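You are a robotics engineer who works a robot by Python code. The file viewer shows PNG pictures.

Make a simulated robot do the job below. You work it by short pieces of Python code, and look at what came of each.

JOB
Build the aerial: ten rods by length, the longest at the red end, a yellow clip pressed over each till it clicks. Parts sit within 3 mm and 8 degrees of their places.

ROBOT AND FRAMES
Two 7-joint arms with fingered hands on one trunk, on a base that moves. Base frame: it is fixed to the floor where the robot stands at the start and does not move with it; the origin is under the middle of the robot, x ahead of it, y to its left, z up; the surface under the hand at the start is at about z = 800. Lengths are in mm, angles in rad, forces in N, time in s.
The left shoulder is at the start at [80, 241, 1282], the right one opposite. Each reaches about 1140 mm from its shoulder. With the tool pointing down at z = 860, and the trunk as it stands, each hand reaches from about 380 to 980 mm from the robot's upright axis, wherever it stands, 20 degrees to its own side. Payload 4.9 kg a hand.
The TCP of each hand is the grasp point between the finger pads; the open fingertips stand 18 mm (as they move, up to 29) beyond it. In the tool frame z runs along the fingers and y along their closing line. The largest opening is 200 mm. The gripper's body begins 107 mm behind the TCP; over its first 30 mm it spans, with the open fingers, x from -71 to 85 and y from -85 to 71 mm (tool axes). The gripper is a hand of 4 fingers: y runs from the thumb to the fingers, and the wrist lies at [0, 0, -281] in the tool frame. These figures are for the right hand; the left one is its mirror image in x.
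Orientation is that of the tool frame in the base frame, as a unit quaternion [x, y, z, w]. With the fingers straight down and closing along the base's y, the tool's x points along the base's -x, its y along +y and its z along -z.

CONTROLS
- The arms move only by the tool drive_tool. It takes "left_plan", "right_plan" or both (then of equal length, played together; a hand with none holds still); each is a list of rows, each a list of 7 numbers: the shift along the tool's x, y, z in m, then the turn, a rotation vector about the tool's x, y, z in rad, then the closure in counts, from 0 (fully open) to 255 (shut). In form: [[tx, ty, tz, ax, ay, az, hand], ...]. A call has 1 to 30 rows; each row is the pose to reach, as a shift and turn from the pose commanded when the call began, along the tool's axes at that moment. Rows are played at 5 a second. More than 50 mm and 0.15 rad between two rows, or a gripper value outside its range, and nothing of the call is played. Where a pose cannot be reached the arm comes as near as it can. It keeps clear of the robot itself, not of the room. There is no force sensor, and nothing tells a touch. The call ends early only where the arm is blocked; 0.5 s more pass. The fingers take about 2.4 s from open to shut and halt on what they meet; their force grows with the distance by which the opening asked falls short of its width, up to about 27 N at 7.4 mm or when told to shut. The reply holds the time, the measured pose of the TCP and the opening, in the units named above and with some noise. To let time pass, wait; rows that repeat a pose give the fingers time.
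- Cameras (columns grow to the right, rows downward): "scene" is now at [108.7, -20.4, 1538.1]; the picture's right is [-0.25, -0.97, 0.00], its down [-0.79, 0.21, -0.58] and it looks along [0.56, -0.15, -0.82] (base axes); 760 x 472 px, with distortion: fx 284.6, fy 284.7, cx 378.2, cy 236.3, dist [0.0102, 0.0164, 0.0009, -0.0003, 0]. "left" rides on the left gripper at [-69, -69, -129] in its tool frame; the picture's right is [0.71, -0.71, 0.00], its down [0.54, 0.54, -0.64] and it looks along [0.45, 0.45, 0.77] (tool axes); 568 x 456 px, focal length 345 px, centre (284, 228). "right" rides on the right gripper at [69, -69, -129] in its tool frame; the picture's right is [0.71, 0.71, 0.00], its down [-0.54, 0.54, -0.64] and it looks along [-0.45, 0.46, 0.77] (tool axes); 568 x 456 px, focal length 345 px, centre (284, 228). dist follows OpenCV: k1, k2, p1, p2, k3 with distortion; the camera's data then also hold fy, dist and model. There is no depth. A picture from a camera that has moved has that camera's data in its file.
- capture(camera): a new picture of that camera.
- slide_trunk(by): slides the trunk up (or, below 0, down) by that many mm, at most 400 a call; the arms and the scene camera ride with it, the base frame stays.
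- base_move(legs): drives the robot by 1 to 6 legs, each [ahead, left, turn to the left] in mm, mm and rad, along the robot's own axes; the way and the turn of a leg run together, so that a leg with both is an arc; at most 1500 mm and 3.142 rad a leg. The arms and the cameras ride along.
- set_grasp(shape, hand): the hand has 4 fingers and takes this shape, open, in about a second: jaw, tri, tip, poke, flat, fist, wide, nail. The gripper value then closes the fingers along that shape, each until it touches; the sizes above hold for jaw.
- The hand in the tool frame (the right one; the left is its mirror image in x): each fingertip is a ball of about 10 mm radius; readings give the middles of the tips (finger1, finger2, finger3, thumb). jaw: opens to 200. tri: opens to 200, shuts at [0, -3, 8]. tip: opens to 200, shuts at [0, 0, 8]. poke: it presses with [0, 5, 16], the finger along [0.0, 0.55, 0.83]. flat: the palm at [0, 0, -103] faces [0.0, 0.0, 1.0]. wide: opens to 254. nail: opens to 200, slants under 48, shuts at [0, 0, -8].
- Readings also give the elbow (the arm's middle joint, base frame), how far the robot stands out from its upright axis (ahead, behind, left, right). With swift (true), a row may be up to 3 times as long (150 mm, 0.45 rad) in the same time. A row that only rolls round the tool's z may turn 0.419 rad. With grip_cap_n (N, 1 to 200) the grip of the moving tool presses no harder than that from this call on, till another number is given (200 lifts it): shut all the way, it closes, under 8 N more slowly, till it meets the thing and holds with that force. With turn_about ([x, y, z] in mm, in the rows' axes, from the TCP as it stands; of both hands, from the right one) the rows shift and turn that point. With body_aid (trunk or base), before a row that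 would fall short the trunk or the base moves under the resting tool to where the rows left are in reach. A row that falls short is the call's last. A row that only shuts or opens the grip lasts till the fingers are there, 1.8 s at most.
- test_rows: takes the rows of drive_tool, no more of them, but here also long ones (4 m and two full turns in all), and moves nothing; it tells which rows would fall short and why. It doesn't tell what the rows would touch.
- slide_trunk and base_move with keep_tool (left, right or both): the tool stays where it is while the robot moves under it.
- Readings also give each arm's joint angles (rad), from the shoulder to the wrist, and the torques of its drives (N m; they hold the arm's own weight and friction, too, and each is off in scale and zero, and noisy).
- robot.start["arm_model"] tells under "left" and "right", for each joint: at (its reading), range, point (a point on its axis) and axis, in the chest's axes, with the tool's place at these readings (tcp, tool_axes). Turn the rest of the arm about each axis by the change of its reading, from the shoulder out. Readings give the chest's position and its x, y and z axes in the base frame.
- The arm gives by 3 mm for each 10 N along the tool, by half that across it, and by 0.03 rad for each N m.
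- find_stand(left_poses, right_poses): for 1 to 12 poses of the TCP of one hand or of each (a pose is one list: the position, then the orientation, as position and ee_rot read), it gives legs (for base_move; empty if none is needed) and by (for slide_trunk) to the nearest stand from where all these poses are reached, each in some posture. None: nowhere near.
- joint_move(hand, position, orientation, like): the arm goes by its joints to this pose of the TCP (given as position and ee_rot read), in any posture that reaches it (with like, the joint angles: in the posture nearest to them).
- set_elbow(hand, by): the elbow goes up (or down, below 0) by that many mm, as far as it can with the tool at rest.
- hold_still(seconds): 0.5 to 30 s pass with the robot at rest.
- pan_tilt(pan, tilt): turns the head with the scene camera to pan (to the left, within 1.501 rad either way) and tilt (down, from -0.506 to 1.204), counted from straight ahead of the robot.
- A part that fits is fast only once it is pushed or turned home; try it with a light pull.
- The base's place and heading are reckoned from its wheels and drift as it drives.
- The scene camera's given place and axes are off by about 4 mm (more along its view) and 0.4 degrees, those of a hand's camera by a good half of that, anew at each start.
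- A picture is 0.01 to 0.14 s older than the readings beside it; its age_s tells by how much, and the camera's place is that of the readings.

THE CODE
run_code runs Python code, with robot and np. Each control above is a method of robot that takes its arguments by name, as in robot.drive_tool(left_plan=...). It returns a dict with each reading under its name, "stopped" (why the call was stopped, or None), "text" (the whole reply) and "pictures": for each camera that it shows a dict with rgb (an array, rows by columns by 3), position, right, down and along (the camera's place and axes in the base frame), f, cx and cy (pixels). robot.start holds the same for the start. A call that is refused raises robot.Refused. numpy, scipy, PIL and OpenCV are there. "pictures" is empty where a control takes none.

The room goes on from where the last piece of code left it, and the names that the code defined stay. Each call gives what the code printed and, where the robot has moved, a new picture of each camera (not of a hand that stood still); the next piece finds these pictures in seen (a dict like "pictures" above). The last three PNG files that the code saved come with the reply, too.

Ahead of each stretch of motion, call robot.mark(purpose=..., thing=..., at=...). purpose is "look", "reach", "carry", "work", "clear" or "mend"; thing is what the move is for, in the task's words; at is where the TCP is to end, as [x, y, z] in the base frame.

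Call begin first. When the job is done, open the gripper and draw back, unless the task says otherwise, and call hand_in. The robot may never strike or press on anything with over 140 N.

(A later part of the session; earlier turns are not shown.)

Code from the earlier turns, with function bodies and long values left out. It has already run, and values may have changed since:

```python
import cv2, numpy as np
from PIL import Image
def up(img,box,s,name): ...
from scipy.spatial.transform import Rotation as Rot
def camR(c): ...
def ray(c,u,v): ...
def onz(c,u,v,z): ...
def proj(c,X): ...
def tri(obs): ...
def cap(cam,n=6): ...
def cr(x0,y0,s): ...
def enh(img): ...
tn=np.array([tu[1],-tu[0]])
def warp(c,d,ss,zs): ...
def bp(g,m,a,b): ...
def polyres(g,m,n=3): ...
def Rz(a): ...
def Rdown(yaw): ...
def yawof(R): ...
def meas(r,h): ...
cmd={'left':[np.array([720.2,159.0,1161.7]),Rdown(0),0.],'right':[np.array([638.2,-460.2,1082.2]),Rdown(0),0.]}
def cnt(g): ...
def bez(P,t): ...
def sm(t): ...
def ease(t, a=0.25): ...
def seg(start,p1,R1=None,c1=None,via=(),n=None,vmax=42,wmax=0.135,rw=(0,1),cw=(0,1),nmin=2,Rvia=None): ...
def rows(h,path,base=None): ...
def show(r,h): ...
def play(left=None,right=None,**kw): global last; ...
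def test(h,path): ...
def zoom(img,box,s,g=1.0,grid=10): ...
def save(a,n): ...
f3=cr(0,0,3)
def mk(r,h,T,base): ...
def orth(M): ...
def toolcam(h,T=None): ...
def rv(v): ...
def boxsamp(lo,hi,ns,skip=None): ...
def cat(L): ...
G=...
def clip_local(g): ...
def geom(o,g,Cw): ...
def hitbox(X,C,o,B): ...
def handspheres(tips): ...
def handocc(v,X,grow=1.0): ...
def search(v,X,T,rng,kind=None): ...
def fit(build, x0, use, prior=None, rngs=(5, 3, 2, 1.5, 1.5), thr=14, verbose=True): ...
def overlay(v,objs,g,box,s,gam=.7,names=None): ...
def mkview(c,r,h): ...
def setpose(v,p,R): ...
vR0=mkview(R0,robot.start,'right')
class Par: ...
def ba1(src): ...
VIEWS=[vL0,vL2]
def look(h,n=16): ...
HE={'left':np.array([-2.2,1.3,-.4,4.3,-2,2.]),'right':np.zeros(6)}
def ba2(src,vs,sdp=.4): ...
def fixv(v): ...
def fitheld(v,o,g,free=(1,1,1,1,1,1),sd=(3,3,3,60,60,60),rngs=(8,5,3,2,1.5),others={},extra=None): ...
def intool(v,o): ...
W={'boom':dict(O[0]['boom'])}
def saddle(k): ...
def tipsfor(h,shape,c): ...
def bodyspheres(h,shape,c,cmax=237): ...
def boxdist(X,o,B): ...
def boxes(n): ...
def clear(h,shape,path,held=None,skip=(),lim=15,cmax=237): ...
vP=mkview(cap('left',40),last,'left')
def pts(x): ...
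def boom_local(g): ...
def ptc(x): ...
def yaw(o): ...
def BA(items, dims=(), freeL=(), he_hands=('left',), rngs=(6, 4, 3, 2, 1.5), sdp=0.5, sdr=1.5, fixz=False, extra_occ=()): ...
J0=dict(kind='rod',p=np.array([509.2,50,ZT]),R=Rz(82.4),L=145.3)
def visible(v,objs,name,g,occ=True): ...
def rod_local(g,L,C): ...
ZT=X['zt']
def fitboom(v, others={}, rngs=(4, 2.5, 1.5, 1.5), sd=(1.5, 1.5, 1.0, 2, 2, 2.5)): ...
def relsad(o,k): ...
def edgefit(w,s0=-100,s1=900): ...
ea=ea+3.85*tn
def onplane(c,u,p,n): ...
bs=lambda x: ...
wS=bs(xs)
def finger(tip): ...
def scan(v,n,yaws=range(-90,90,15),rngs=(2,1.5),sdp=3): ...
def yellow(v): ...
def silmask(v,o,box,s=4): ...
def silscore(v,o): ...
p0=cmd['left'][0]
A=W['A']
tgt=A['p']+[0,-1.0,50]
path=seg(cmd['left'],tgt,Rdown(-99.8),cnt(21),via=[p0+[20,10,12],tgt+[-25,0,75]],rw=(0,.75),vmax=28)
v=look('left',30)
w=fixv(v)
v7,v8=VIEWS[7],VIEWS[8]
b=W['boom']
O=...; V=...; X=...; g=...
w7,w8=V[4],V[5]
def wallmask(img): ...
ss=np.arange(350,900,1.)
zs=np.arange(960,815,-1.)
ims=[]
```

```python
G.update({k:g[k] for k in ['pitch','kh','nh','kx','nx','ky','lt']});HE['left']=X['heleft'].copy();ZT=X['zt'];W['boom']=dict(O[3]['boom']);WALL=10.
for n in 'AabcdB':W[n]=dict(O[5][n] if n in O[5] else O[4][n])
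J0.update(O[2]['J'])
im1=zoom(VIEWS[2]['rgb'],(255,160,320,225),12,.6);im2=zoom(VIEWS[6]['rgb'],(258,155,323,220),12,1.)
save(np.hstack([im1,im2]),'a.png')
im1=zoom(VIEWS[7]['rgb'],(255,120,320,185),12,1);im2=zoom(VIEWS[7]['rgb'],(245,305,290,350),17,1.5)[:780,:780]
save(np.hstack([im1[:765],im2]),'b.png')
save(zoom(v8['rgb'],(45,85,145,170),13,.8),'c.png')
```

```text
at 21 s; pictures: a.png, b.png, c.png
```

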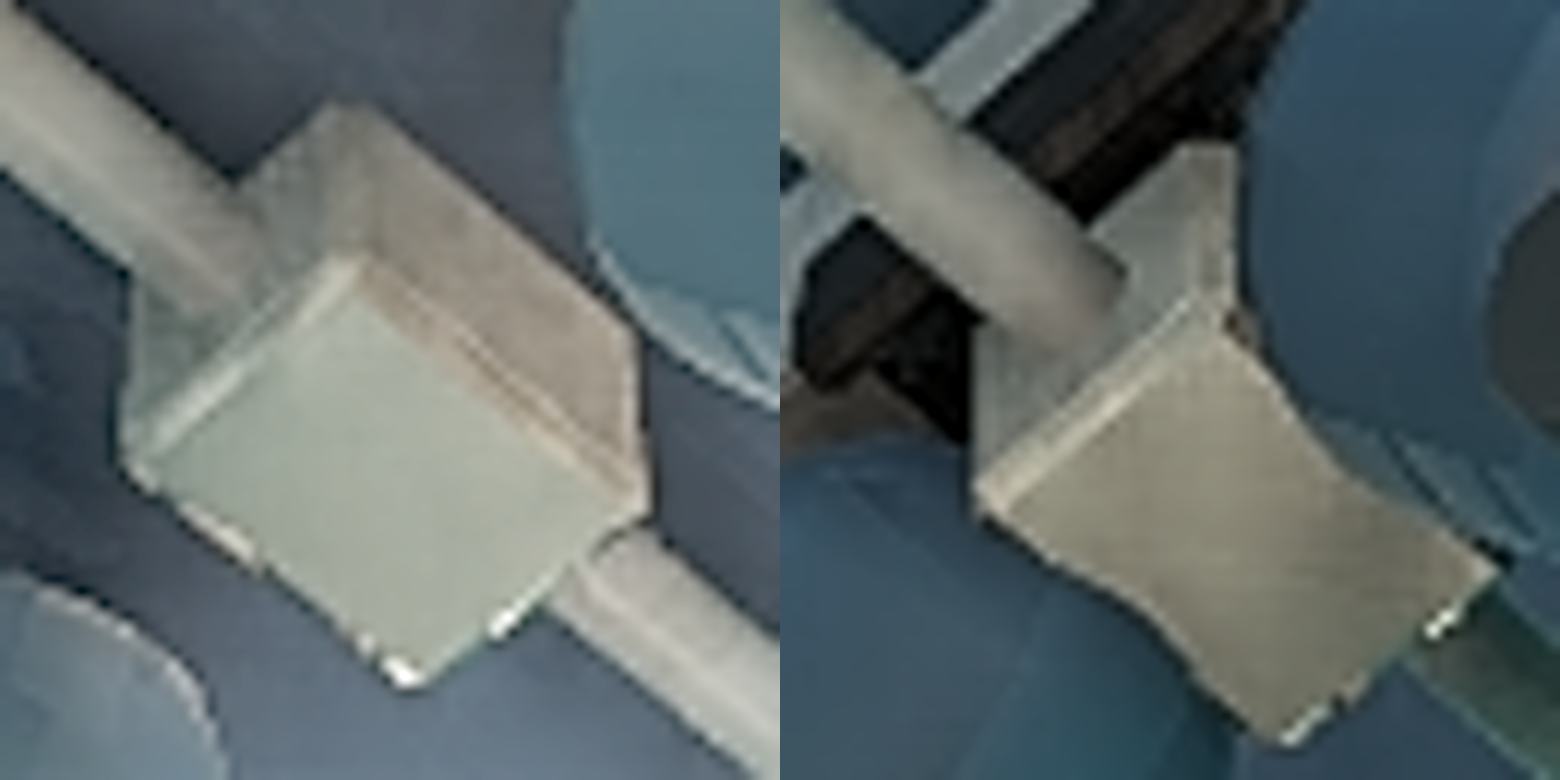

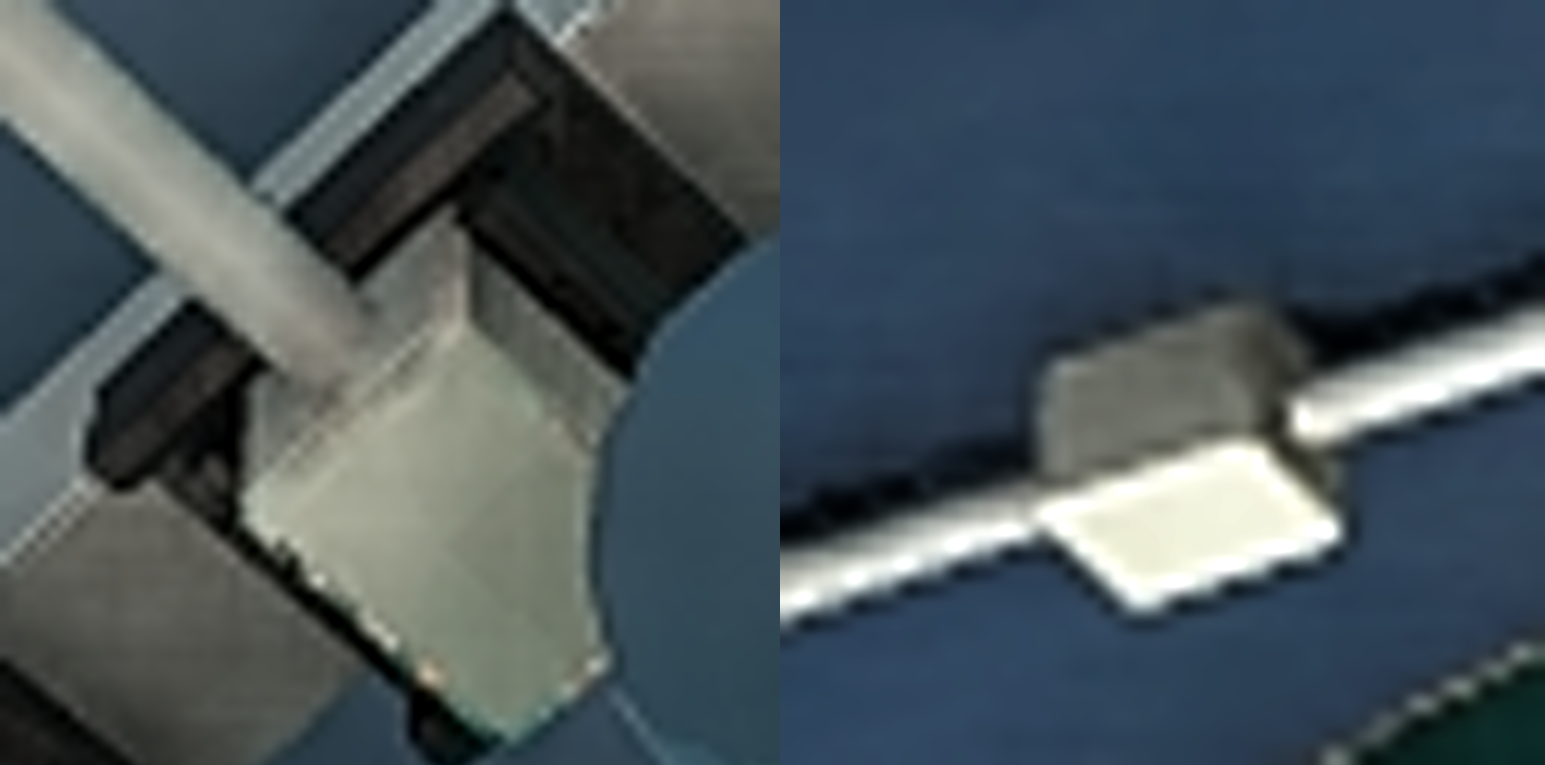

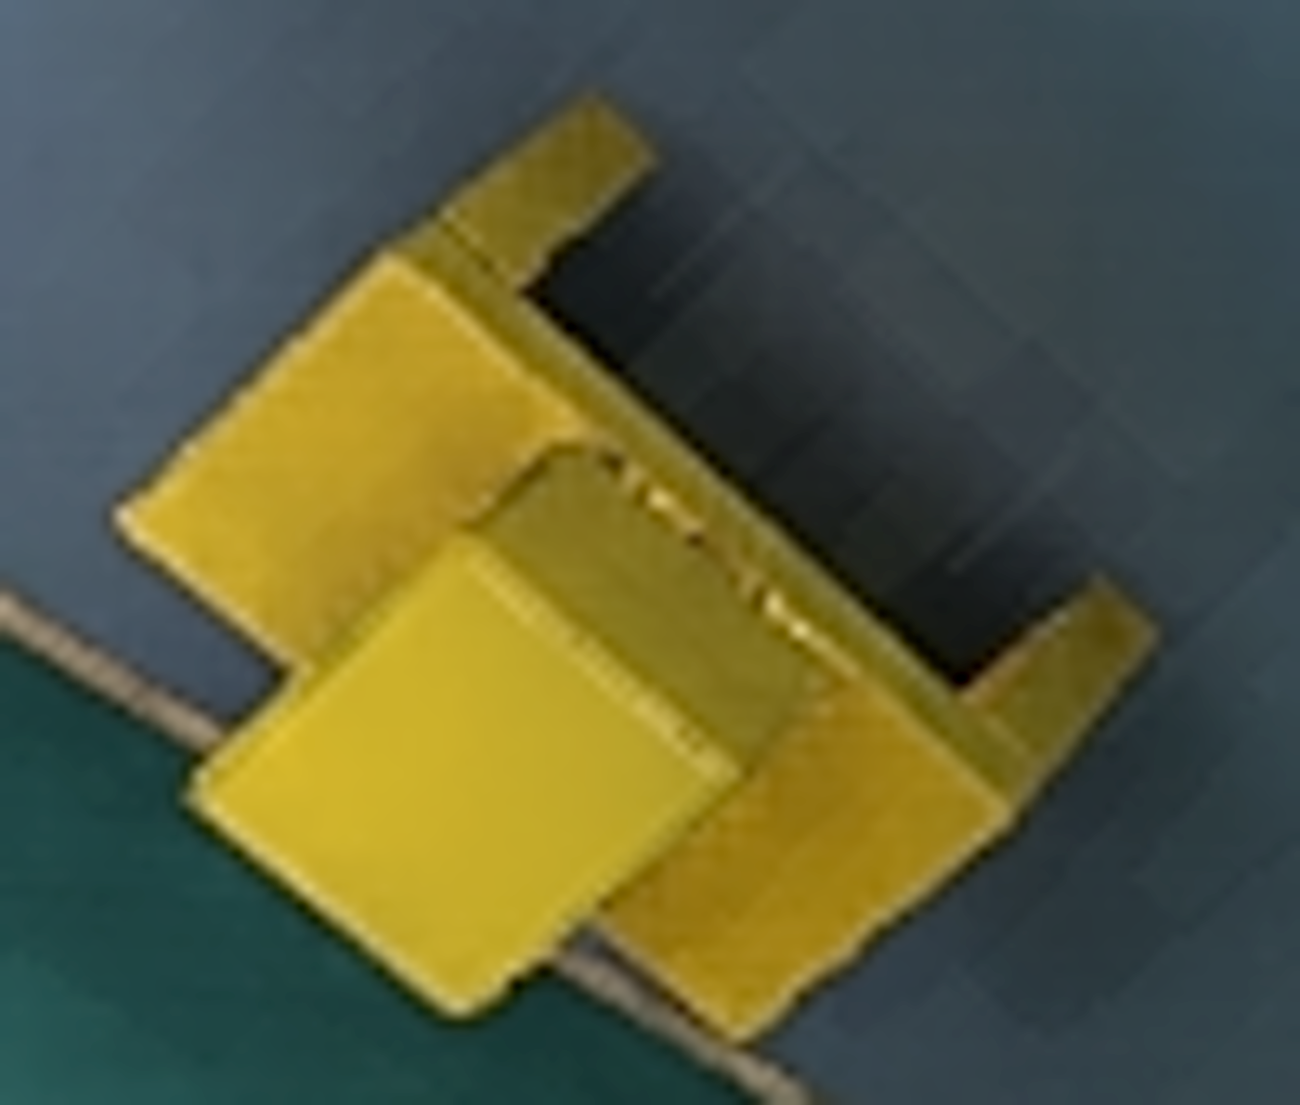

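```python
tcp=v8['tcp'][0]+X['v5'][:3];A=W['A']
goal=A['p']+A['R']@[-.5,-.6,0]+[0,0,19.5]
print('tcp',tcp,'goal',goal,A['R'])
off=cmd['left'][0]-tcp
def shifted(path,off): return [[p-off,R,c] for p,R,c in path]
def clear2(h,shape,path,off,**k):
    keep=cmd[h];cmd[h]=[keep[0]-off,keep[1],keep[2]]
    try:clear(h,shape,shifted(path,off),**k)
    finally:cmd[h]=keep
path=seg(cmd['left'],goal+off-[0,0,.7],Rdown(yaw(A)),via=[goal+off+[0,0,18]],n=5)
clear2('left','tip',path,off)
path+=[[path[-1][0],path[-1][1],cnt(10.5)]]*2
robot.mark(purpose='reach',thing='rod (178 mm)',at=list(map(float,goal)))
r=play(left=path)
v=look('left');w=fixv(v);o=fitheld(w,A,G,rngs=(6,4,2,1.5));print(o['p'],Rot.from_matrix(o['R']).as_euler('ZYX',degrees=True),intool(v,o)[0])
save(overlay(w,dict(A=o,b=W['b']),G,(130,110,390,300),5),'a.png')
```

```text
tcp [803.49 189.78 851.9 ] goal [803.46 189.19 820.93] [[-0.17  0.99  0.  ]
 [-0.99 -0.17 -0.  ]
 [-0.    0.    1.  ]]
left rows 5 clearance {'wall': (13.6, 4, (0, 61, -46)), 'b': (-1.4, 4, (0, 27, 0)), 'A': (2.8, 4, (0, 20, 8)), 'table': (0.8, 4, (0, 20, 8)), 'd': (7.5, 4, (-146, 0, -11)), 'a': (14.3, 4, (0, 34, -9))}
left t 23.5 stop None pos [803.3 187.4 821. ] res [-0.72  0.72  1.27] rot res(mrad) [-2.82  0.24 -0.93] gap 12.3 cnt 241.6
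  tips [[-138.8, 0.1, -7.3], [0.4, 14.1, 6.9], [138.2, 0.0, -7.2], [-0.3, -14.7, 6.8]] q [0.55, 1.368, -1.705, 1.267, 1.415, -1.381, 0.576] tau [2.18, 35.54, 15.29, -0.12, 0.39, 0.25, 0.22] chest [6.6, -1.7, 1282.7]
view 9 given cam in tool [ 1.86  1.63 -1.13] base [1.92 1.56 1.12] rot [1.2  0.69 1.96]
  fit: [(0, 'o', 72, 0.11)]
[802.52 188.16 804.07] [-99.64  -0.68   0.43] [ 0.67 -0.9  16.92]
at 24 s; pictures: scene, left, a.png
```

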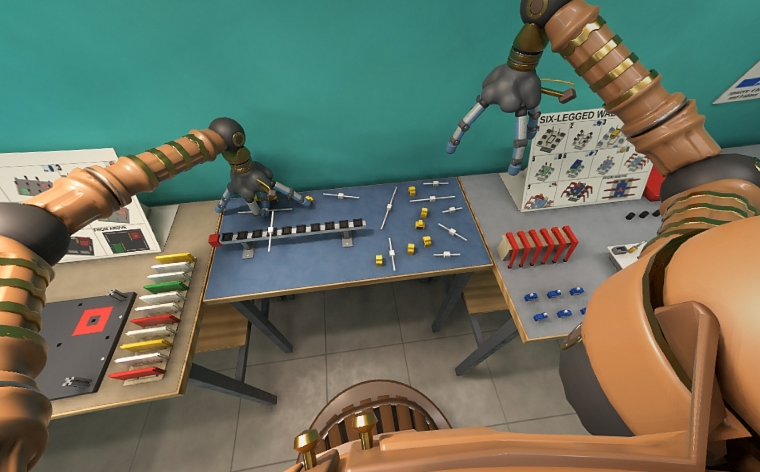

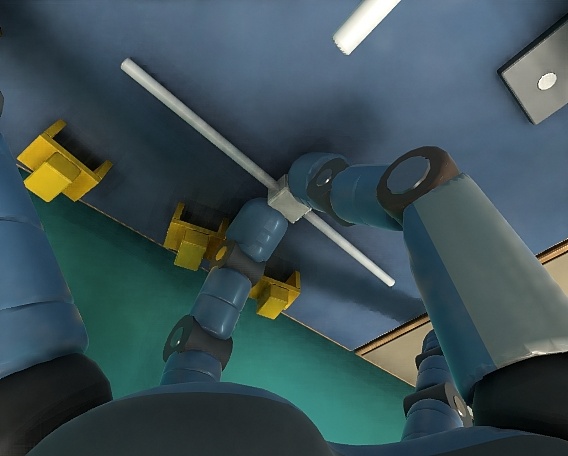

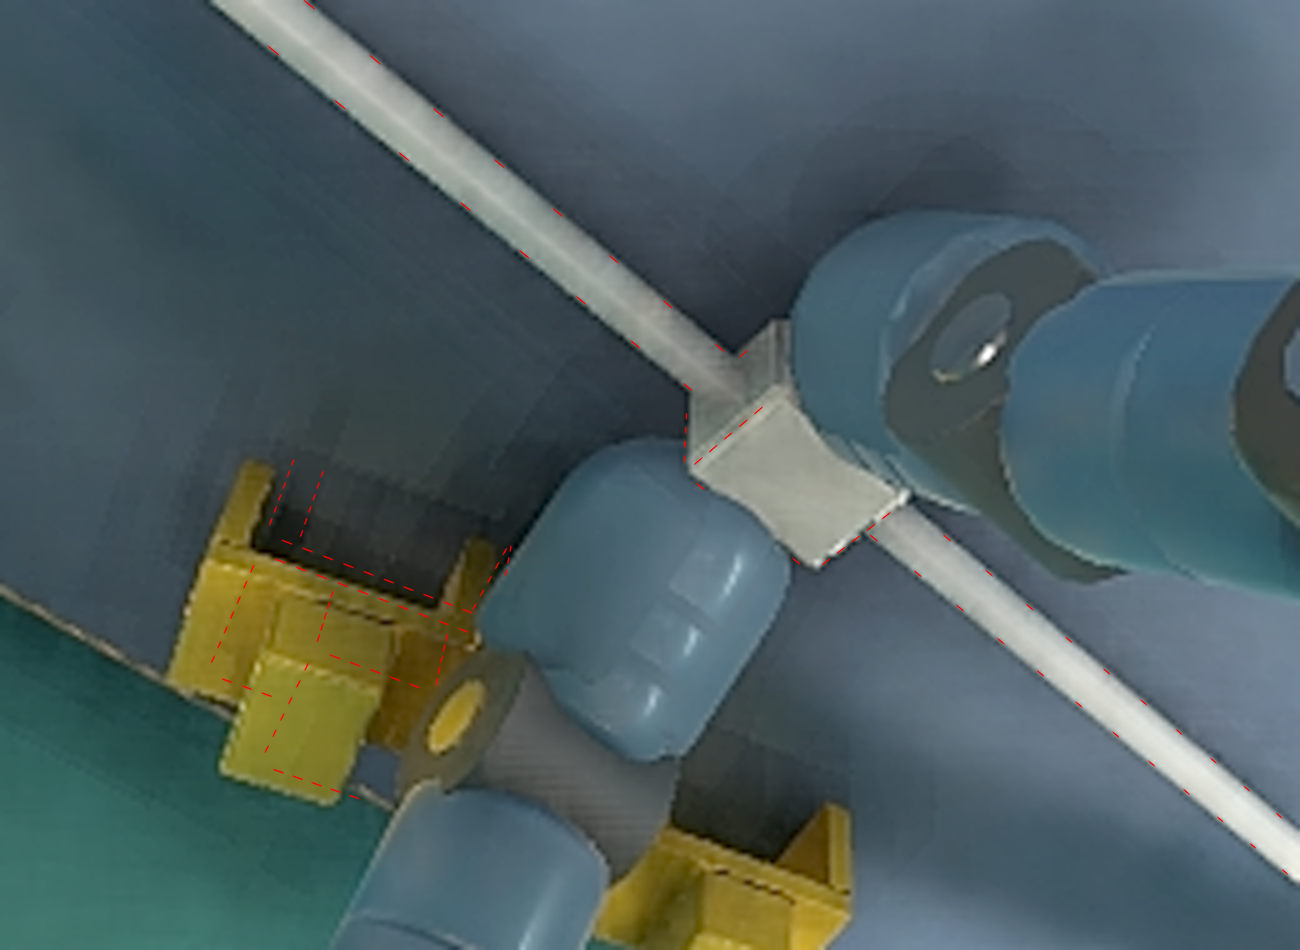

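```python
xb=fit(lambda x:([w],[{'b':dict(W['b'],p=np.array([x[0],x[1],ZT]),R=Rz(x[2]))}],G),[*(W['b']['p'][:2]+[2.5,-3]),yaw(W['b'])],[(0,'b')],rngs=(6,4,2,1.5));print(xb)
W['b'].update(p=np.array([xb[0],xb[1],ZT]),R=Rz(xb[2]))
W['J'].update(p=saddle(4)+[0,0,1.5],R=W['boom']['R'],L=144.4)
def clear(h,shape,path,held=None,skip=(),lim=15,cmax=237,off=np.zeros(3),spare=None):
    BX={n:boxes(n) for n in W if n not in skip and n!=(held[0] if held else None)};best={}
    full=[cmd[h]]+list(path)
    for i in range(len(path)):
        for f in (.5,1.):
            p=full[i][0]*(1-f)+full[i+1][0]*f-off;R=orth(full[i][1]*(1-f)+full[i+1][1]*f);c=full[i][2]*(1-f)+full[i+1][2]*f;S=bodyspheres(h,shape,c,cmax)
            if spare:
                for s_ in (1,-1):
                    J=finger([s_*spare[0],0,spare[1]]);S=np.vstack([S,[[*(J[j]+(J[j+1]-J[j])*t),11.5 if j<2 else 11.5-1.5*t] for j in range(3) for t in np.linspace(0,1,7)]])
            if held:
                n,hp,hR=held
                if W[n]['kind']=='rod':Q=[[*(hp+hR@[x,0,G['rz']]),3 if abs(x)>6 else 6.5] for x in np.linspace(-W[n]['L']/2,W[n]['L']/2,31)]
                else:Q=[[*(hp+hR@[x,y,z]),2] for x in(-7,7) for y in(-12,12) for z in (2,15)]
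                S=np.vstack([S,Q])
            X=S[:,:3]@R.T+p
            D={'wall':WALL-(X[:,:2]-ea)@tn,'table':X[:,2]-ZT}
            D.update({n:boxdist(X,W[n],B) for n,B in BX.items()})
            for n,d in D.items():
                d=d-S[:,3];j=d.argmin()
                if d[j]<best.get(n,(lim,))[0]:best[n]=(round(float(d[j]),1),i,tuple(int(z) for z in S[j,:3]))
    print(h,'rows',len(path),'clearance',best)
    return min([d[0] for n,d in best.items() if n!='table']+[99])
W['A']=o;held=('A',*intool(v,o));BY=yaw(W['boom'])
tgt=saddle(2)+[0,-1,35];p0=cmd['left'][0]
path=seg(cmd['left'],tgt,Rdown(BY-180),via=[p0+[-2,0,110],p0+[-50,20,135],tgt+[10,0,45]],rw=(.35,.97),vmax=30)
if clear('left','tip',path,held,spare=(116,6))>0:
    robot.mark(purpose='carry',thing='rod (178 mm)',at=list(map(float,tgt)))
    r=play(left=path)
    v=look('left',24);p,R=v['tcp'];o=dict(W['A'],p=p+R@held[1],R=R@held[2])
    w=fitboom(v,{'o':o,'J':W['J']});o=fitheld(w,o,G,rngs=(6,4,3,2,1.5),sd=(2,2,2,30,100,60));print(relsad(o,2),intool(w,o)[0])
    oj=fitheld(w,W['J'],G,rngs=(4,3,2,1.5),sd=(2,2,2,30,60,60),others={'boom':W['boom'],'A':o});print('J',relsad(oj,4))
    save(overlay(w,dict(A=o,J=oj,boom=W['boom']),G,(80,20,440,360),4,.6),'a.png')
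```

```text
fit: [(0, 'b', 92, 0.17)]
[849.11 160.82  10.75]
left rows 23 clearance {'wall': (14.1, 0, (0, 52, -122)), 'table': (0.9, 0, (0, 17, 8)), 'b': (2.0, 0, (0, 27, -4)), 'd': (7.2, 0, (-146, 0, -11)), 'boom': (11.5, 22, (0, -17, 8))}
left t 28.6 stop None pos [670.4 241.5 902.4] res [0.2  1.44 1.31] rot res(mrad) [2.24 3.87 1.79] gap 11.1 cnt 241.6
  tips [[-120.9, 0.4, 3.1], [-0.3, 14.3, 8.1], [120.7, 0.4, 4.0], [0.1, -15.0, 7.8]] q [0.866, 1.511, -1.731, 1.822, 1.471, -1.431, -0.723] tau [2.37, 31.05, 16.79, -0.53, 0.24, 0.15, 0.29] chest [5.3, -1.0, 1278.8]
view 10 given cam in tool [ 0.85 -0.73 -0.3 ] base [0.94 0.62 0.3 ] rot [-0.68 -1.62 -0.06]
  fit: [(0, 'boom', 233, 0.07)]
  hand pose correction [-0.12 -0.04 -1.5  -1.01 -2.14  0.6 ] sd [0.1  0.06 0.14 0.96 1.64 0.46]
  fit: [(0, 'o', 71, 0.14)]
(array([ 1.02,  0.96, 16.84]), array([ 0.41, -0.66,  0.29])) [ 0.95 -0.49 17.98]
  fit: [(0, 'o', 71, 0.2)]
J (array([-0.41, -0.05,  0.82]), array([ 0.12, -0.42, -1.12]))
at 29 s; pictures: scene, left, a.png
```

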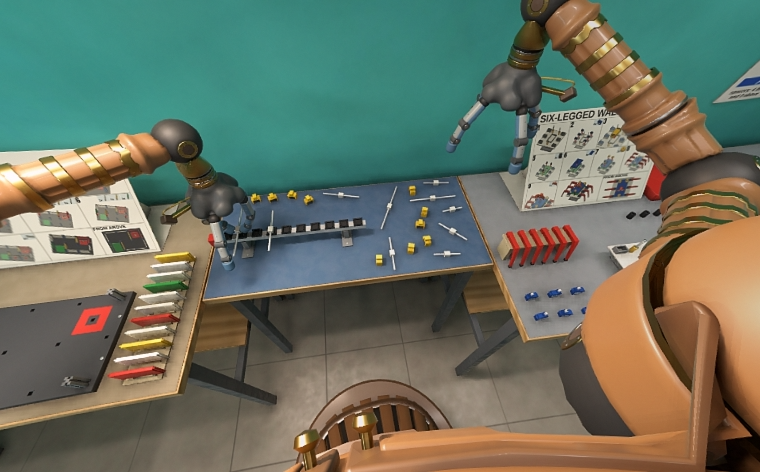

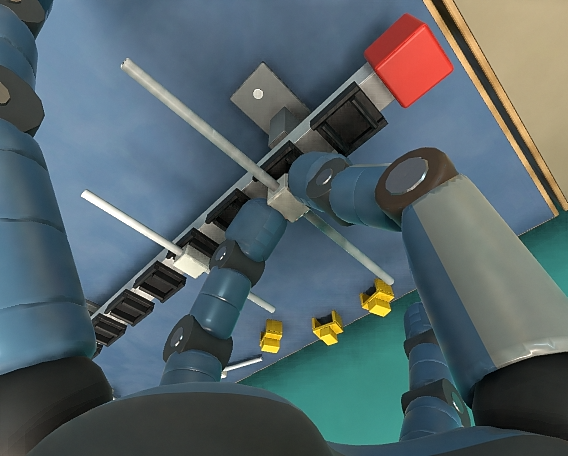

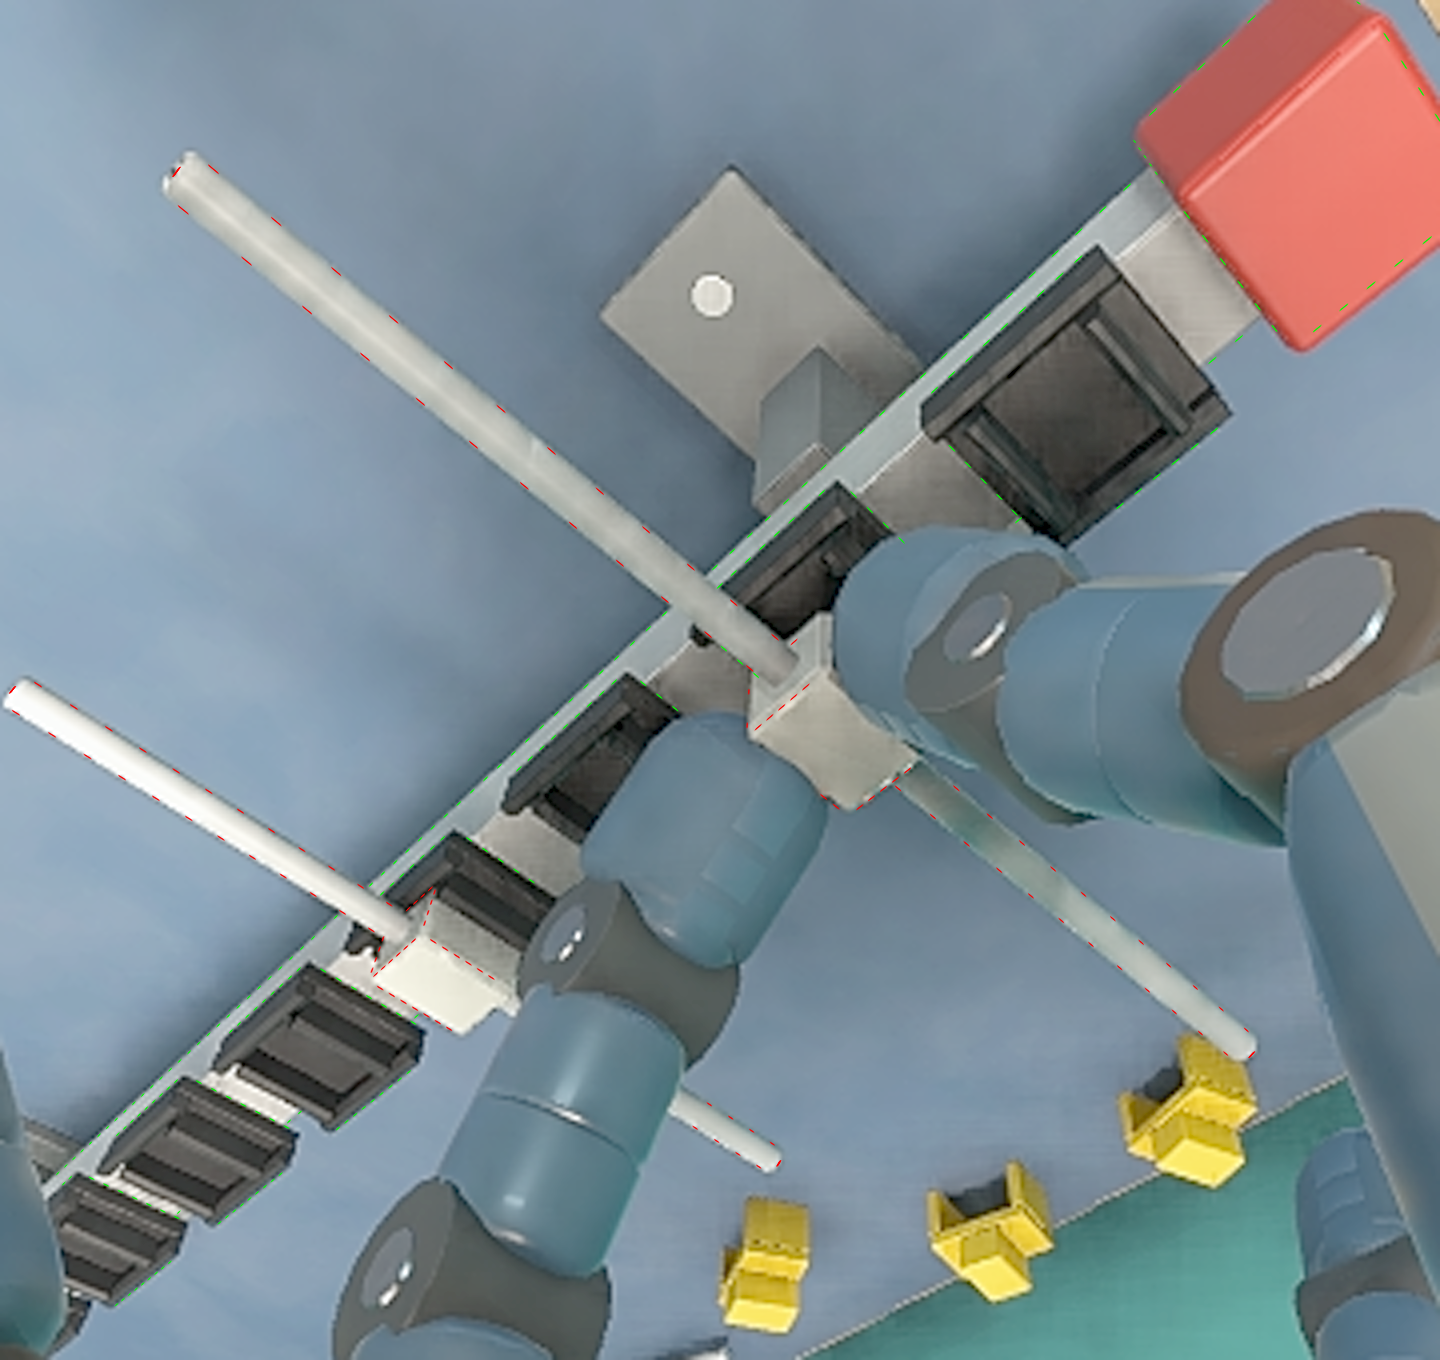

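```python
W['J'].update(p=saddle(4)+[0,0,.8])
def measure_rod(h,n,k,held,show_=True,box=(190,110,390,270)):
    v=look(h,20);p,R=v['tcp'];o=dict(W[n],p=p+R@held[1],R=R@held[2])
    oth={m:W[m] for m in PLACED if m!=n}
    w=fitboom(v,dict(oth,o=o));p,R=w['tcp'];o=dict(W[n],p=p+R@held[1],R=R@held[2])
    tips=np.array(v['tips']);yc=(tips[1,1]+tips[3,1])/2
    o=fitheld(w,o,G,rngs=(5,3,2,1.5),sd=(2,2,2,30,100,60),extra=lambda q:[((R.T@(q['p']+q['R']@[0,0,7]-p))[1]-yc)/.6])
    d,e=relsad(o,k);print(n,'rel saddle',d,e,'in tool',intool(w,o)[0],'tips y',round(yc,2))
    if show_:save(overlay(w,{n:o,'boom':W['boom']},G,box,5,.6),'a.png')
    return w,o,d,e
def lower(h,d,e,z,n=5):
    Rb=W['boom']['R'];p0,R0_,c=cmd[h];s=Rb@[-d[0],-d[1],0];dz=z-d[2]
    return seg(cmd[h],p0+s+[0,0,dz],Rz(-e[0])@R0_,via=[p0+s+[0,0,dz*.25]],n=n,rw=(0,.7))
PLACED=['J'];d,e=relsad(o,2);held=('A',*intool(w,o))
path=lower('left',d,e,5.8);robot.mark(purpose='carry',thing='rod (178 mm)',at=list(map(float,path[-1][0])))
r=play(left=path)
w,o,d,e=measure_rod('left','A',2,held)
```

```text
left t 30.1 stop None pos [668.9 241.8 890. ] res [-0.17  2.57 -0.05] rot res(mrad) [0.39 5.99 2.87] gap 10.6 cnt 241.6
  tips [[-132.0, -0.5, -0.6], [-0.1, 14.0, 8.2], [132.2, -0.2, -1.9], [0.1, -15.0, 7.8]] q [0.864, 1.497, -1.742, 1.819, 1.456, -1.424, -0.73] tau [2.29, 30.99, 16.3, -1.44, 0.26, 0.21, 0.29] chest [5.3, -1.0, 1278.8]
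view 11 given cam in tool [ 0.93 -1.35 -1.82] base [1.1  1.22 1.82] rot [-0.34 -2.28  0.85]
  fit: [(0, 'boom', 208, 0.08)]
  hand pose correction [ 0.41 -0.77  0.06  0.61 -2.12 -2.08] sd [0.09 0.06 0.15 1.07 1.65 0.51]
  fit: [(0, 'o', 73, 0.12)]
A rel saddle [-0.02  0.72  6.1 ] [-0.11 -1.01  0.43] in tool [ 0.81 -0.8  17.87] tips y -0.5
at 30 s; pictures: scene, left, a.png
```

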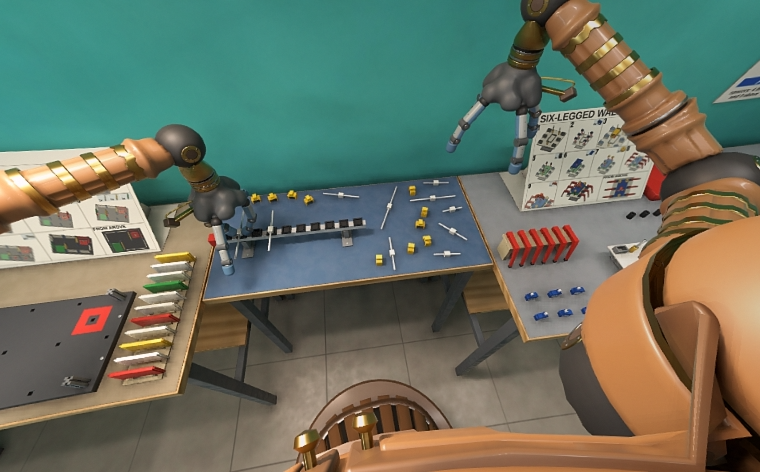

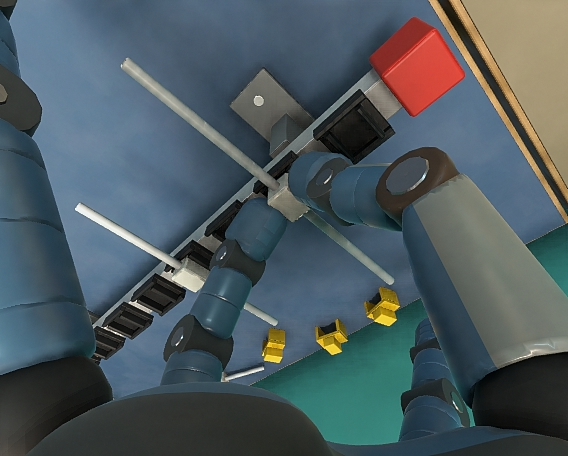

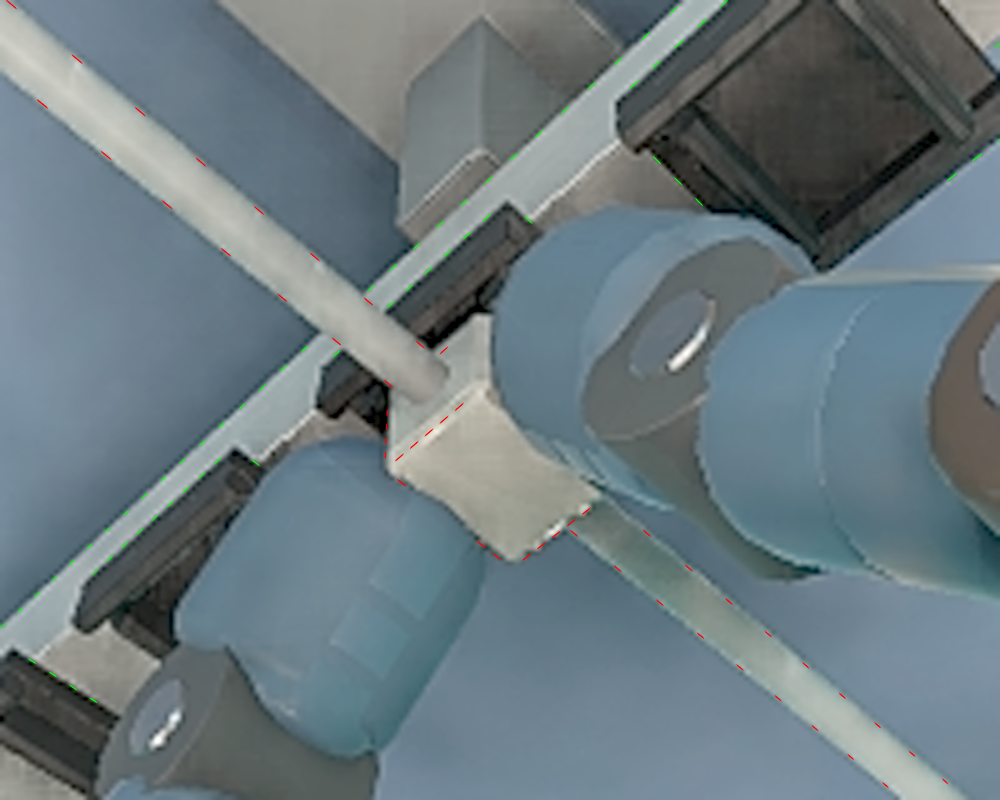

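```python
Aheld=(w,o,d,e);W['A']=dict(W['A'],p=saddle(2)+[0,0,.8],R=W['boom']['R']);PLACED.append('A')
Rb=W['boom']['R']
def loc(p):return Rb.T@(np.array(p)-W['boom']['p'])
def glob(x,y,h):
    q=W['boom']['p']+Rb@[x,y,0];q[2]=ZT+h;return q
def Rlean(yaw_,th):
    # closing line along yaw; tool z tips toward the thumb side by th
    return Rdown(yaw_)@Rot.from_euler('x',th,degrees=True).as_matrix()
print(Rlean(83,30))
def poseclear(h,shape,p,R,c,skip=(),spare=None):
    S=bodyspheres(h,shape,c);X=S[:,:3]@R.T+p
    D={'wall':WALL-(X[:,:2]-ea)@tn,'table':X[:,2]-ZT};D.update({n:boxdist(X,W[n],boxes(n)) for n in W if n not in skip and np.linalg.norm(W[n]['p']-p)<(500 if n=='boom' else 300)})
    return {n:round(float((d_-S[:,3]).min()),1) for n,d_ in D.items() if (d_-S[:,3]).min()<12}
for n in 'abc':
    print(n,loc(W[n]['p']),yaw(W[n])-BY)
    for th in (30,33,36):
        for sk in (-8,-4,0):
            ps=yaw(W[n])+sk*np.sign(yaw(W[n])-BY);R=Rlean(ps+90,th);c=W[n]['p']+[0,0,10.8+24*np.sin(np.radians(th))]
            print('  ',th,round(ps-BY),poseclear('left','tip',c-R[:,2]*8.3,R,cnt(28),skip=(n,)))
for y in (-21,-63,-105,-147,-168):
  for th in (30,33):
    R=Rlean(BY+90,th);print(y,th,poseclear('left','tip',glob(147,y,23.5)-R[:,2]*8.3,R,cnt(28),skip='abc'))
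```

```text
[[-0.12 -0.86  0.5 ]
 [-0.99  0.11 -0.06]
 [ 0.   -0.5  -0.87]]
a [189.39 -42.92 -64.66] 12.55322403261286
   30 5 {'wall': -3.9, 'table': 1.1, 'A': -3.9, 'c': 11.0}
   30 9 {'wall': -3.7, 'table': 1.1, 'A': 2.9, 'c': 10.2}
   30 13 {'wall': -3.3, 'table': 1.1, 'A': 9.8}
   33 5 {'wall': 0.3, 'table': 1.1, 'A': -4.1, 'c': 11.5}
   33 9 {'wall': 0.5, 'table': 1.1, 'A': 2.9, 'c': 10.6}
   33 13 {'wall': 0.8, 'table': 1.1, 'A': 9.9}
   36 5 {'wall': 3.9, 'table': 1.0, 'A': -3.7}
   36 9 {'wall': 4.1, 'table': 1.0, 'A': 3.7, 'c': 10.9}
   36 13 {'wall': 4.3, 'table': 1.0, 'A': 8.4}
b [187.34 -99.94 -64.66] 17.732677690154034
   30 10 {'wall': -1.5, 'table': 1.1, 'J': 6.9}
   30 14 {'wall': -1.1, 'table': 1.1, 'J': 6.7}
   30 18 {'wall': -7.2, 'table': 1.1, 'J': 8.7}
   33 10 {'wall': 2.6, 'table': 1.1, 'J': 3.0}
   33 14 {'wall': 3.0, 'table': 1.1, 'J': 2.7}
   33 18 {'wall': -6.3, 'table': 1.1, 'J': 5.1}
   36 10 {'wall': 6.2, 'table': 1.0, 'J': -1.6}
   36 14 {'wall': 4.5, 'table': 1.0, 'J': -2.3}
   36 18 {'wall': -5.6, 'table': 1.0, 'J': 1.1}
c [ 189.57 -165.42  -64.66] -12.29037809616722
   30 -4 {'wall': -4.1, 'table': 1.1, 'a': 11.1}
   30 -8 {'wall': -3.9, 'table': 1.1, 'a': 10.2}
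   30 -12 {'wall': -3.6, 'table': 1.1}
   33 -4 {'wall': 0.1, 'table': 1.1, 'a': 11.6}
   33 -8 {'wall': 0.3, 'table': 1.1, 'a': 10.6}
   33 -12 {'wall': 0.6, 'table': 1.1, 'J': 9.9}
   36 -4 {'wall': 3.7, 'table': 1.0, 'J': 9.8}
   36 -8 {'wall': 3.8, 'table': 1.0, 'J': 8.8, 'a': 10.9}
   36 -12 {'wall': 4.1, 'table': 1.0, 'J': 6.1}
-21 30 {'table': 1.8, 'A': 7.9}
-21 33 {'table': 0.7, 'A': 8.0}
-63 30 {'table': 1.8, 'A': 7.8, 'd': 10.9}
-63 33 {'table': 0.7, 'A': 7.9, 'd': 11.1}
-105 30 {'table': 1.8, 'J': 8.0}
-105 33 {'table': 0.7, 'J': 8.1}
-147 30 {'table': 1.8, 'J': 7.7}
-147 33 {'table': 0.7, 'A': 11.1, 'J': 7.8}
-168 30 {'table': 1.8}
-168 33 {'table': 0.7}
at 30 s; pictures: none, as the robot has not moved
```

```python
def release(h,d,e,z=4.2,g=26,up=22):
    Rb=W['boom']['R'];p0,R0_,c=cmd[h];q=p0+Rb@[-d[0],-d[1],0]+[0,0,min(z-d[2],0)];R1=Rz(-e[0])@R0_
    return [[q,R1,c],[q,R1,cnt(g)],[q+[0,0,up*.25],R1,cnt(g)],[q+[0,0,up*.6],R1,cnt(g)],[q+[0,0,up],R1,cnt(g)]]
def leangrasp(n,th,psi):
    R=Rlean(BY+psi+90,th);c=W[n]['p']+[0,0,10.9+23.5*np.sin(np.radians(th))];return c-R[:,2]*8.3,R
w,o,d,e=Aheld
p1=release('left',d,e)
gp,gR=leangrasp('a',35,12.5);pre=gp-gR[:,2]*32;off=np.array([0,-1.8,-.5])
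p2=seg(p1[-1],pre+off,gR,cnt(27),via=[p1[-1][0]+[0,0,50],pre+[-35,0,120],pre+[-22,-3,50]],rw=(0.02,.72),vmax=26)
print(clear('left','tip',p1+p2,lim=20),clear('left','tip',p1+p2,skip='A',lim=0));test('left',p1+p2)
keep=cmd['left'];cmd['left']=p1[-1];clear('left','tip',p2,lim=20);cmd['left']=keep
```

```text
left rows 25 clearance {'boom': (-1.2, 0, (0, -17, 8)), 'A': (-2.7, 0, (0, -17, 8))}
left rows 25 clearance {'boom': (-1.2, 0, (0, -17, 8))}
-2.7 -1.2
25 every row is in reach
left fingertips at the last pose, as now bent (base frame): [[821.0, 346.0, 860.0], [828.0, 214.0, 844.0], [846.0, 83.0, 860.0], [851.0, 216.0, 861.0]]
left rows 20 clearance {'A': (10.9, 15, (0, 56, -35))}
at 30 s; pictures: scene
```

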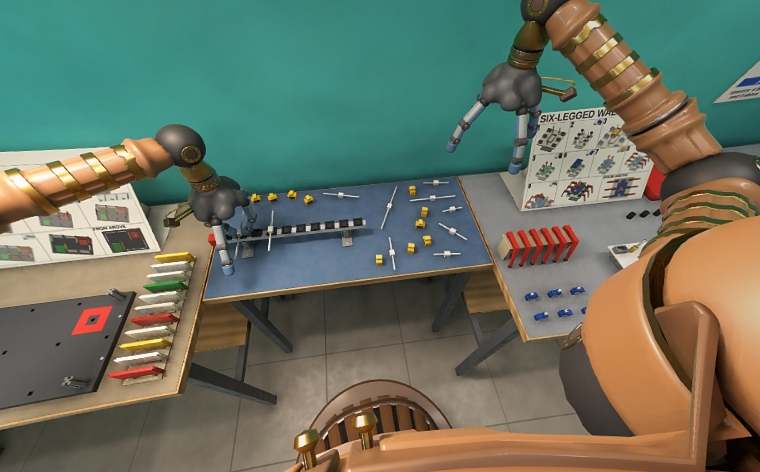

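```python
def checkseat(h,n,k):
    v=look(h,12);o=dict(W[n],p=saddle(k)+[0,0,.8],R=W['boom']['R']);oth={m:W[m] for m in PLACED if m!=n}
    w=fitboom(v,dict(oth,o=o));o=fitheld(w,o,G,rngs=(4,3,2,1.5),sd=(2,2,2,30,60,60),others=dict(oth,boom=W['boom']));d,e=relsad(o,k);print(n,'seat',d,e)
    save(overlay(w,{n:o,'boom':W['boom']},G,(200,90,380,240),5,.6),'a.png')
    return w,abs(d[0])<1.5 and abs(d[1])<1.5 and d[2]<3 and abs(e[0])<3 and abs(e[1])<3
robot.mark(purpose='clear',thing='rod (178 mm)',at=list(map(float,p1[-1][0])))
r=play(left=p1)
w,ok=checkseat('left','A',2)
if ok:
    robot.mark(purpose='reach',thing='yellow clip by the wall',at=list(map(float,pre)))
    r=play(left=p2)
    v=look('left',24);w=fixv(v)
    save(overlay(w,{k:W[k] for k in 'abcA'},G,(0,0,568,456),2.5),'b.png')
```

```text
left t 32.3 stop None pos [668.3 241.  911. ] res [-0.7   2.49  0.86] rot res(mrad) [4.25 3.74 0.87] gap 25.8 cnt 221.8
  tips [[-145.5, -0.1, -12.8], [0.3, 23.9, 7.4], [146.2, -0.2, -14.3], [-0.3, -21.7, 7.8]] q [0.867, 1.515, -1.714, 1.833, 1.477, -1.45, -0.723] tau [2.43, 30.32, 15.83, -0.95, 0.49, 0.17, 0.18] chest [5.2, -1.1, 1278.8]
view 12 given cam in tool [ 0.21  0.15 -1.75] base [ 0.19 -0.18  1.75] rot [-2.76 -1.58 -0.11]
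  fit: [(0, 'boom', 273, 0.08)]
  hand pose correction [-0.02 -1.17 -0.22 -1.07 -2.13 -1.11] sd [0.11 0.06 0.14 0.84 1.64 0.4 ]
  fit: [(0, 'o', 75, 0.11)]
A seat [-0.18  0.7   1.77] [-0.19  0.33 -0.99]
left t 36.6 stop None pos [835.6 214.7 858.3] res [ 0.53  1.56 -0.02] rot res(mrad) [-1.29  4.02  1.28] gap 26.5 cnt 220.6
  tips [[-145.5, -0.1, -12.8], [0.3, 23.9, 7.4], [146.3, 0.6, -12.9], [-0.4, -22.6, 8.0]] q [0.712, 1.552, -1.986, 1.726, 0.813, -0.99, -1.677] tau [2.23, 32.66, 16.38, -1.74, -0.68, 0.37, 0.2] chest [6.9, -1.2, 1284.6]
view 13 given cam in tool [-0.42 -1.75 -0.3 ] base [1.22 0.54 1.24] rot [-1.79  2.13  0.49]
at 37 s; pictures: scene, left, a.png, b.png
```

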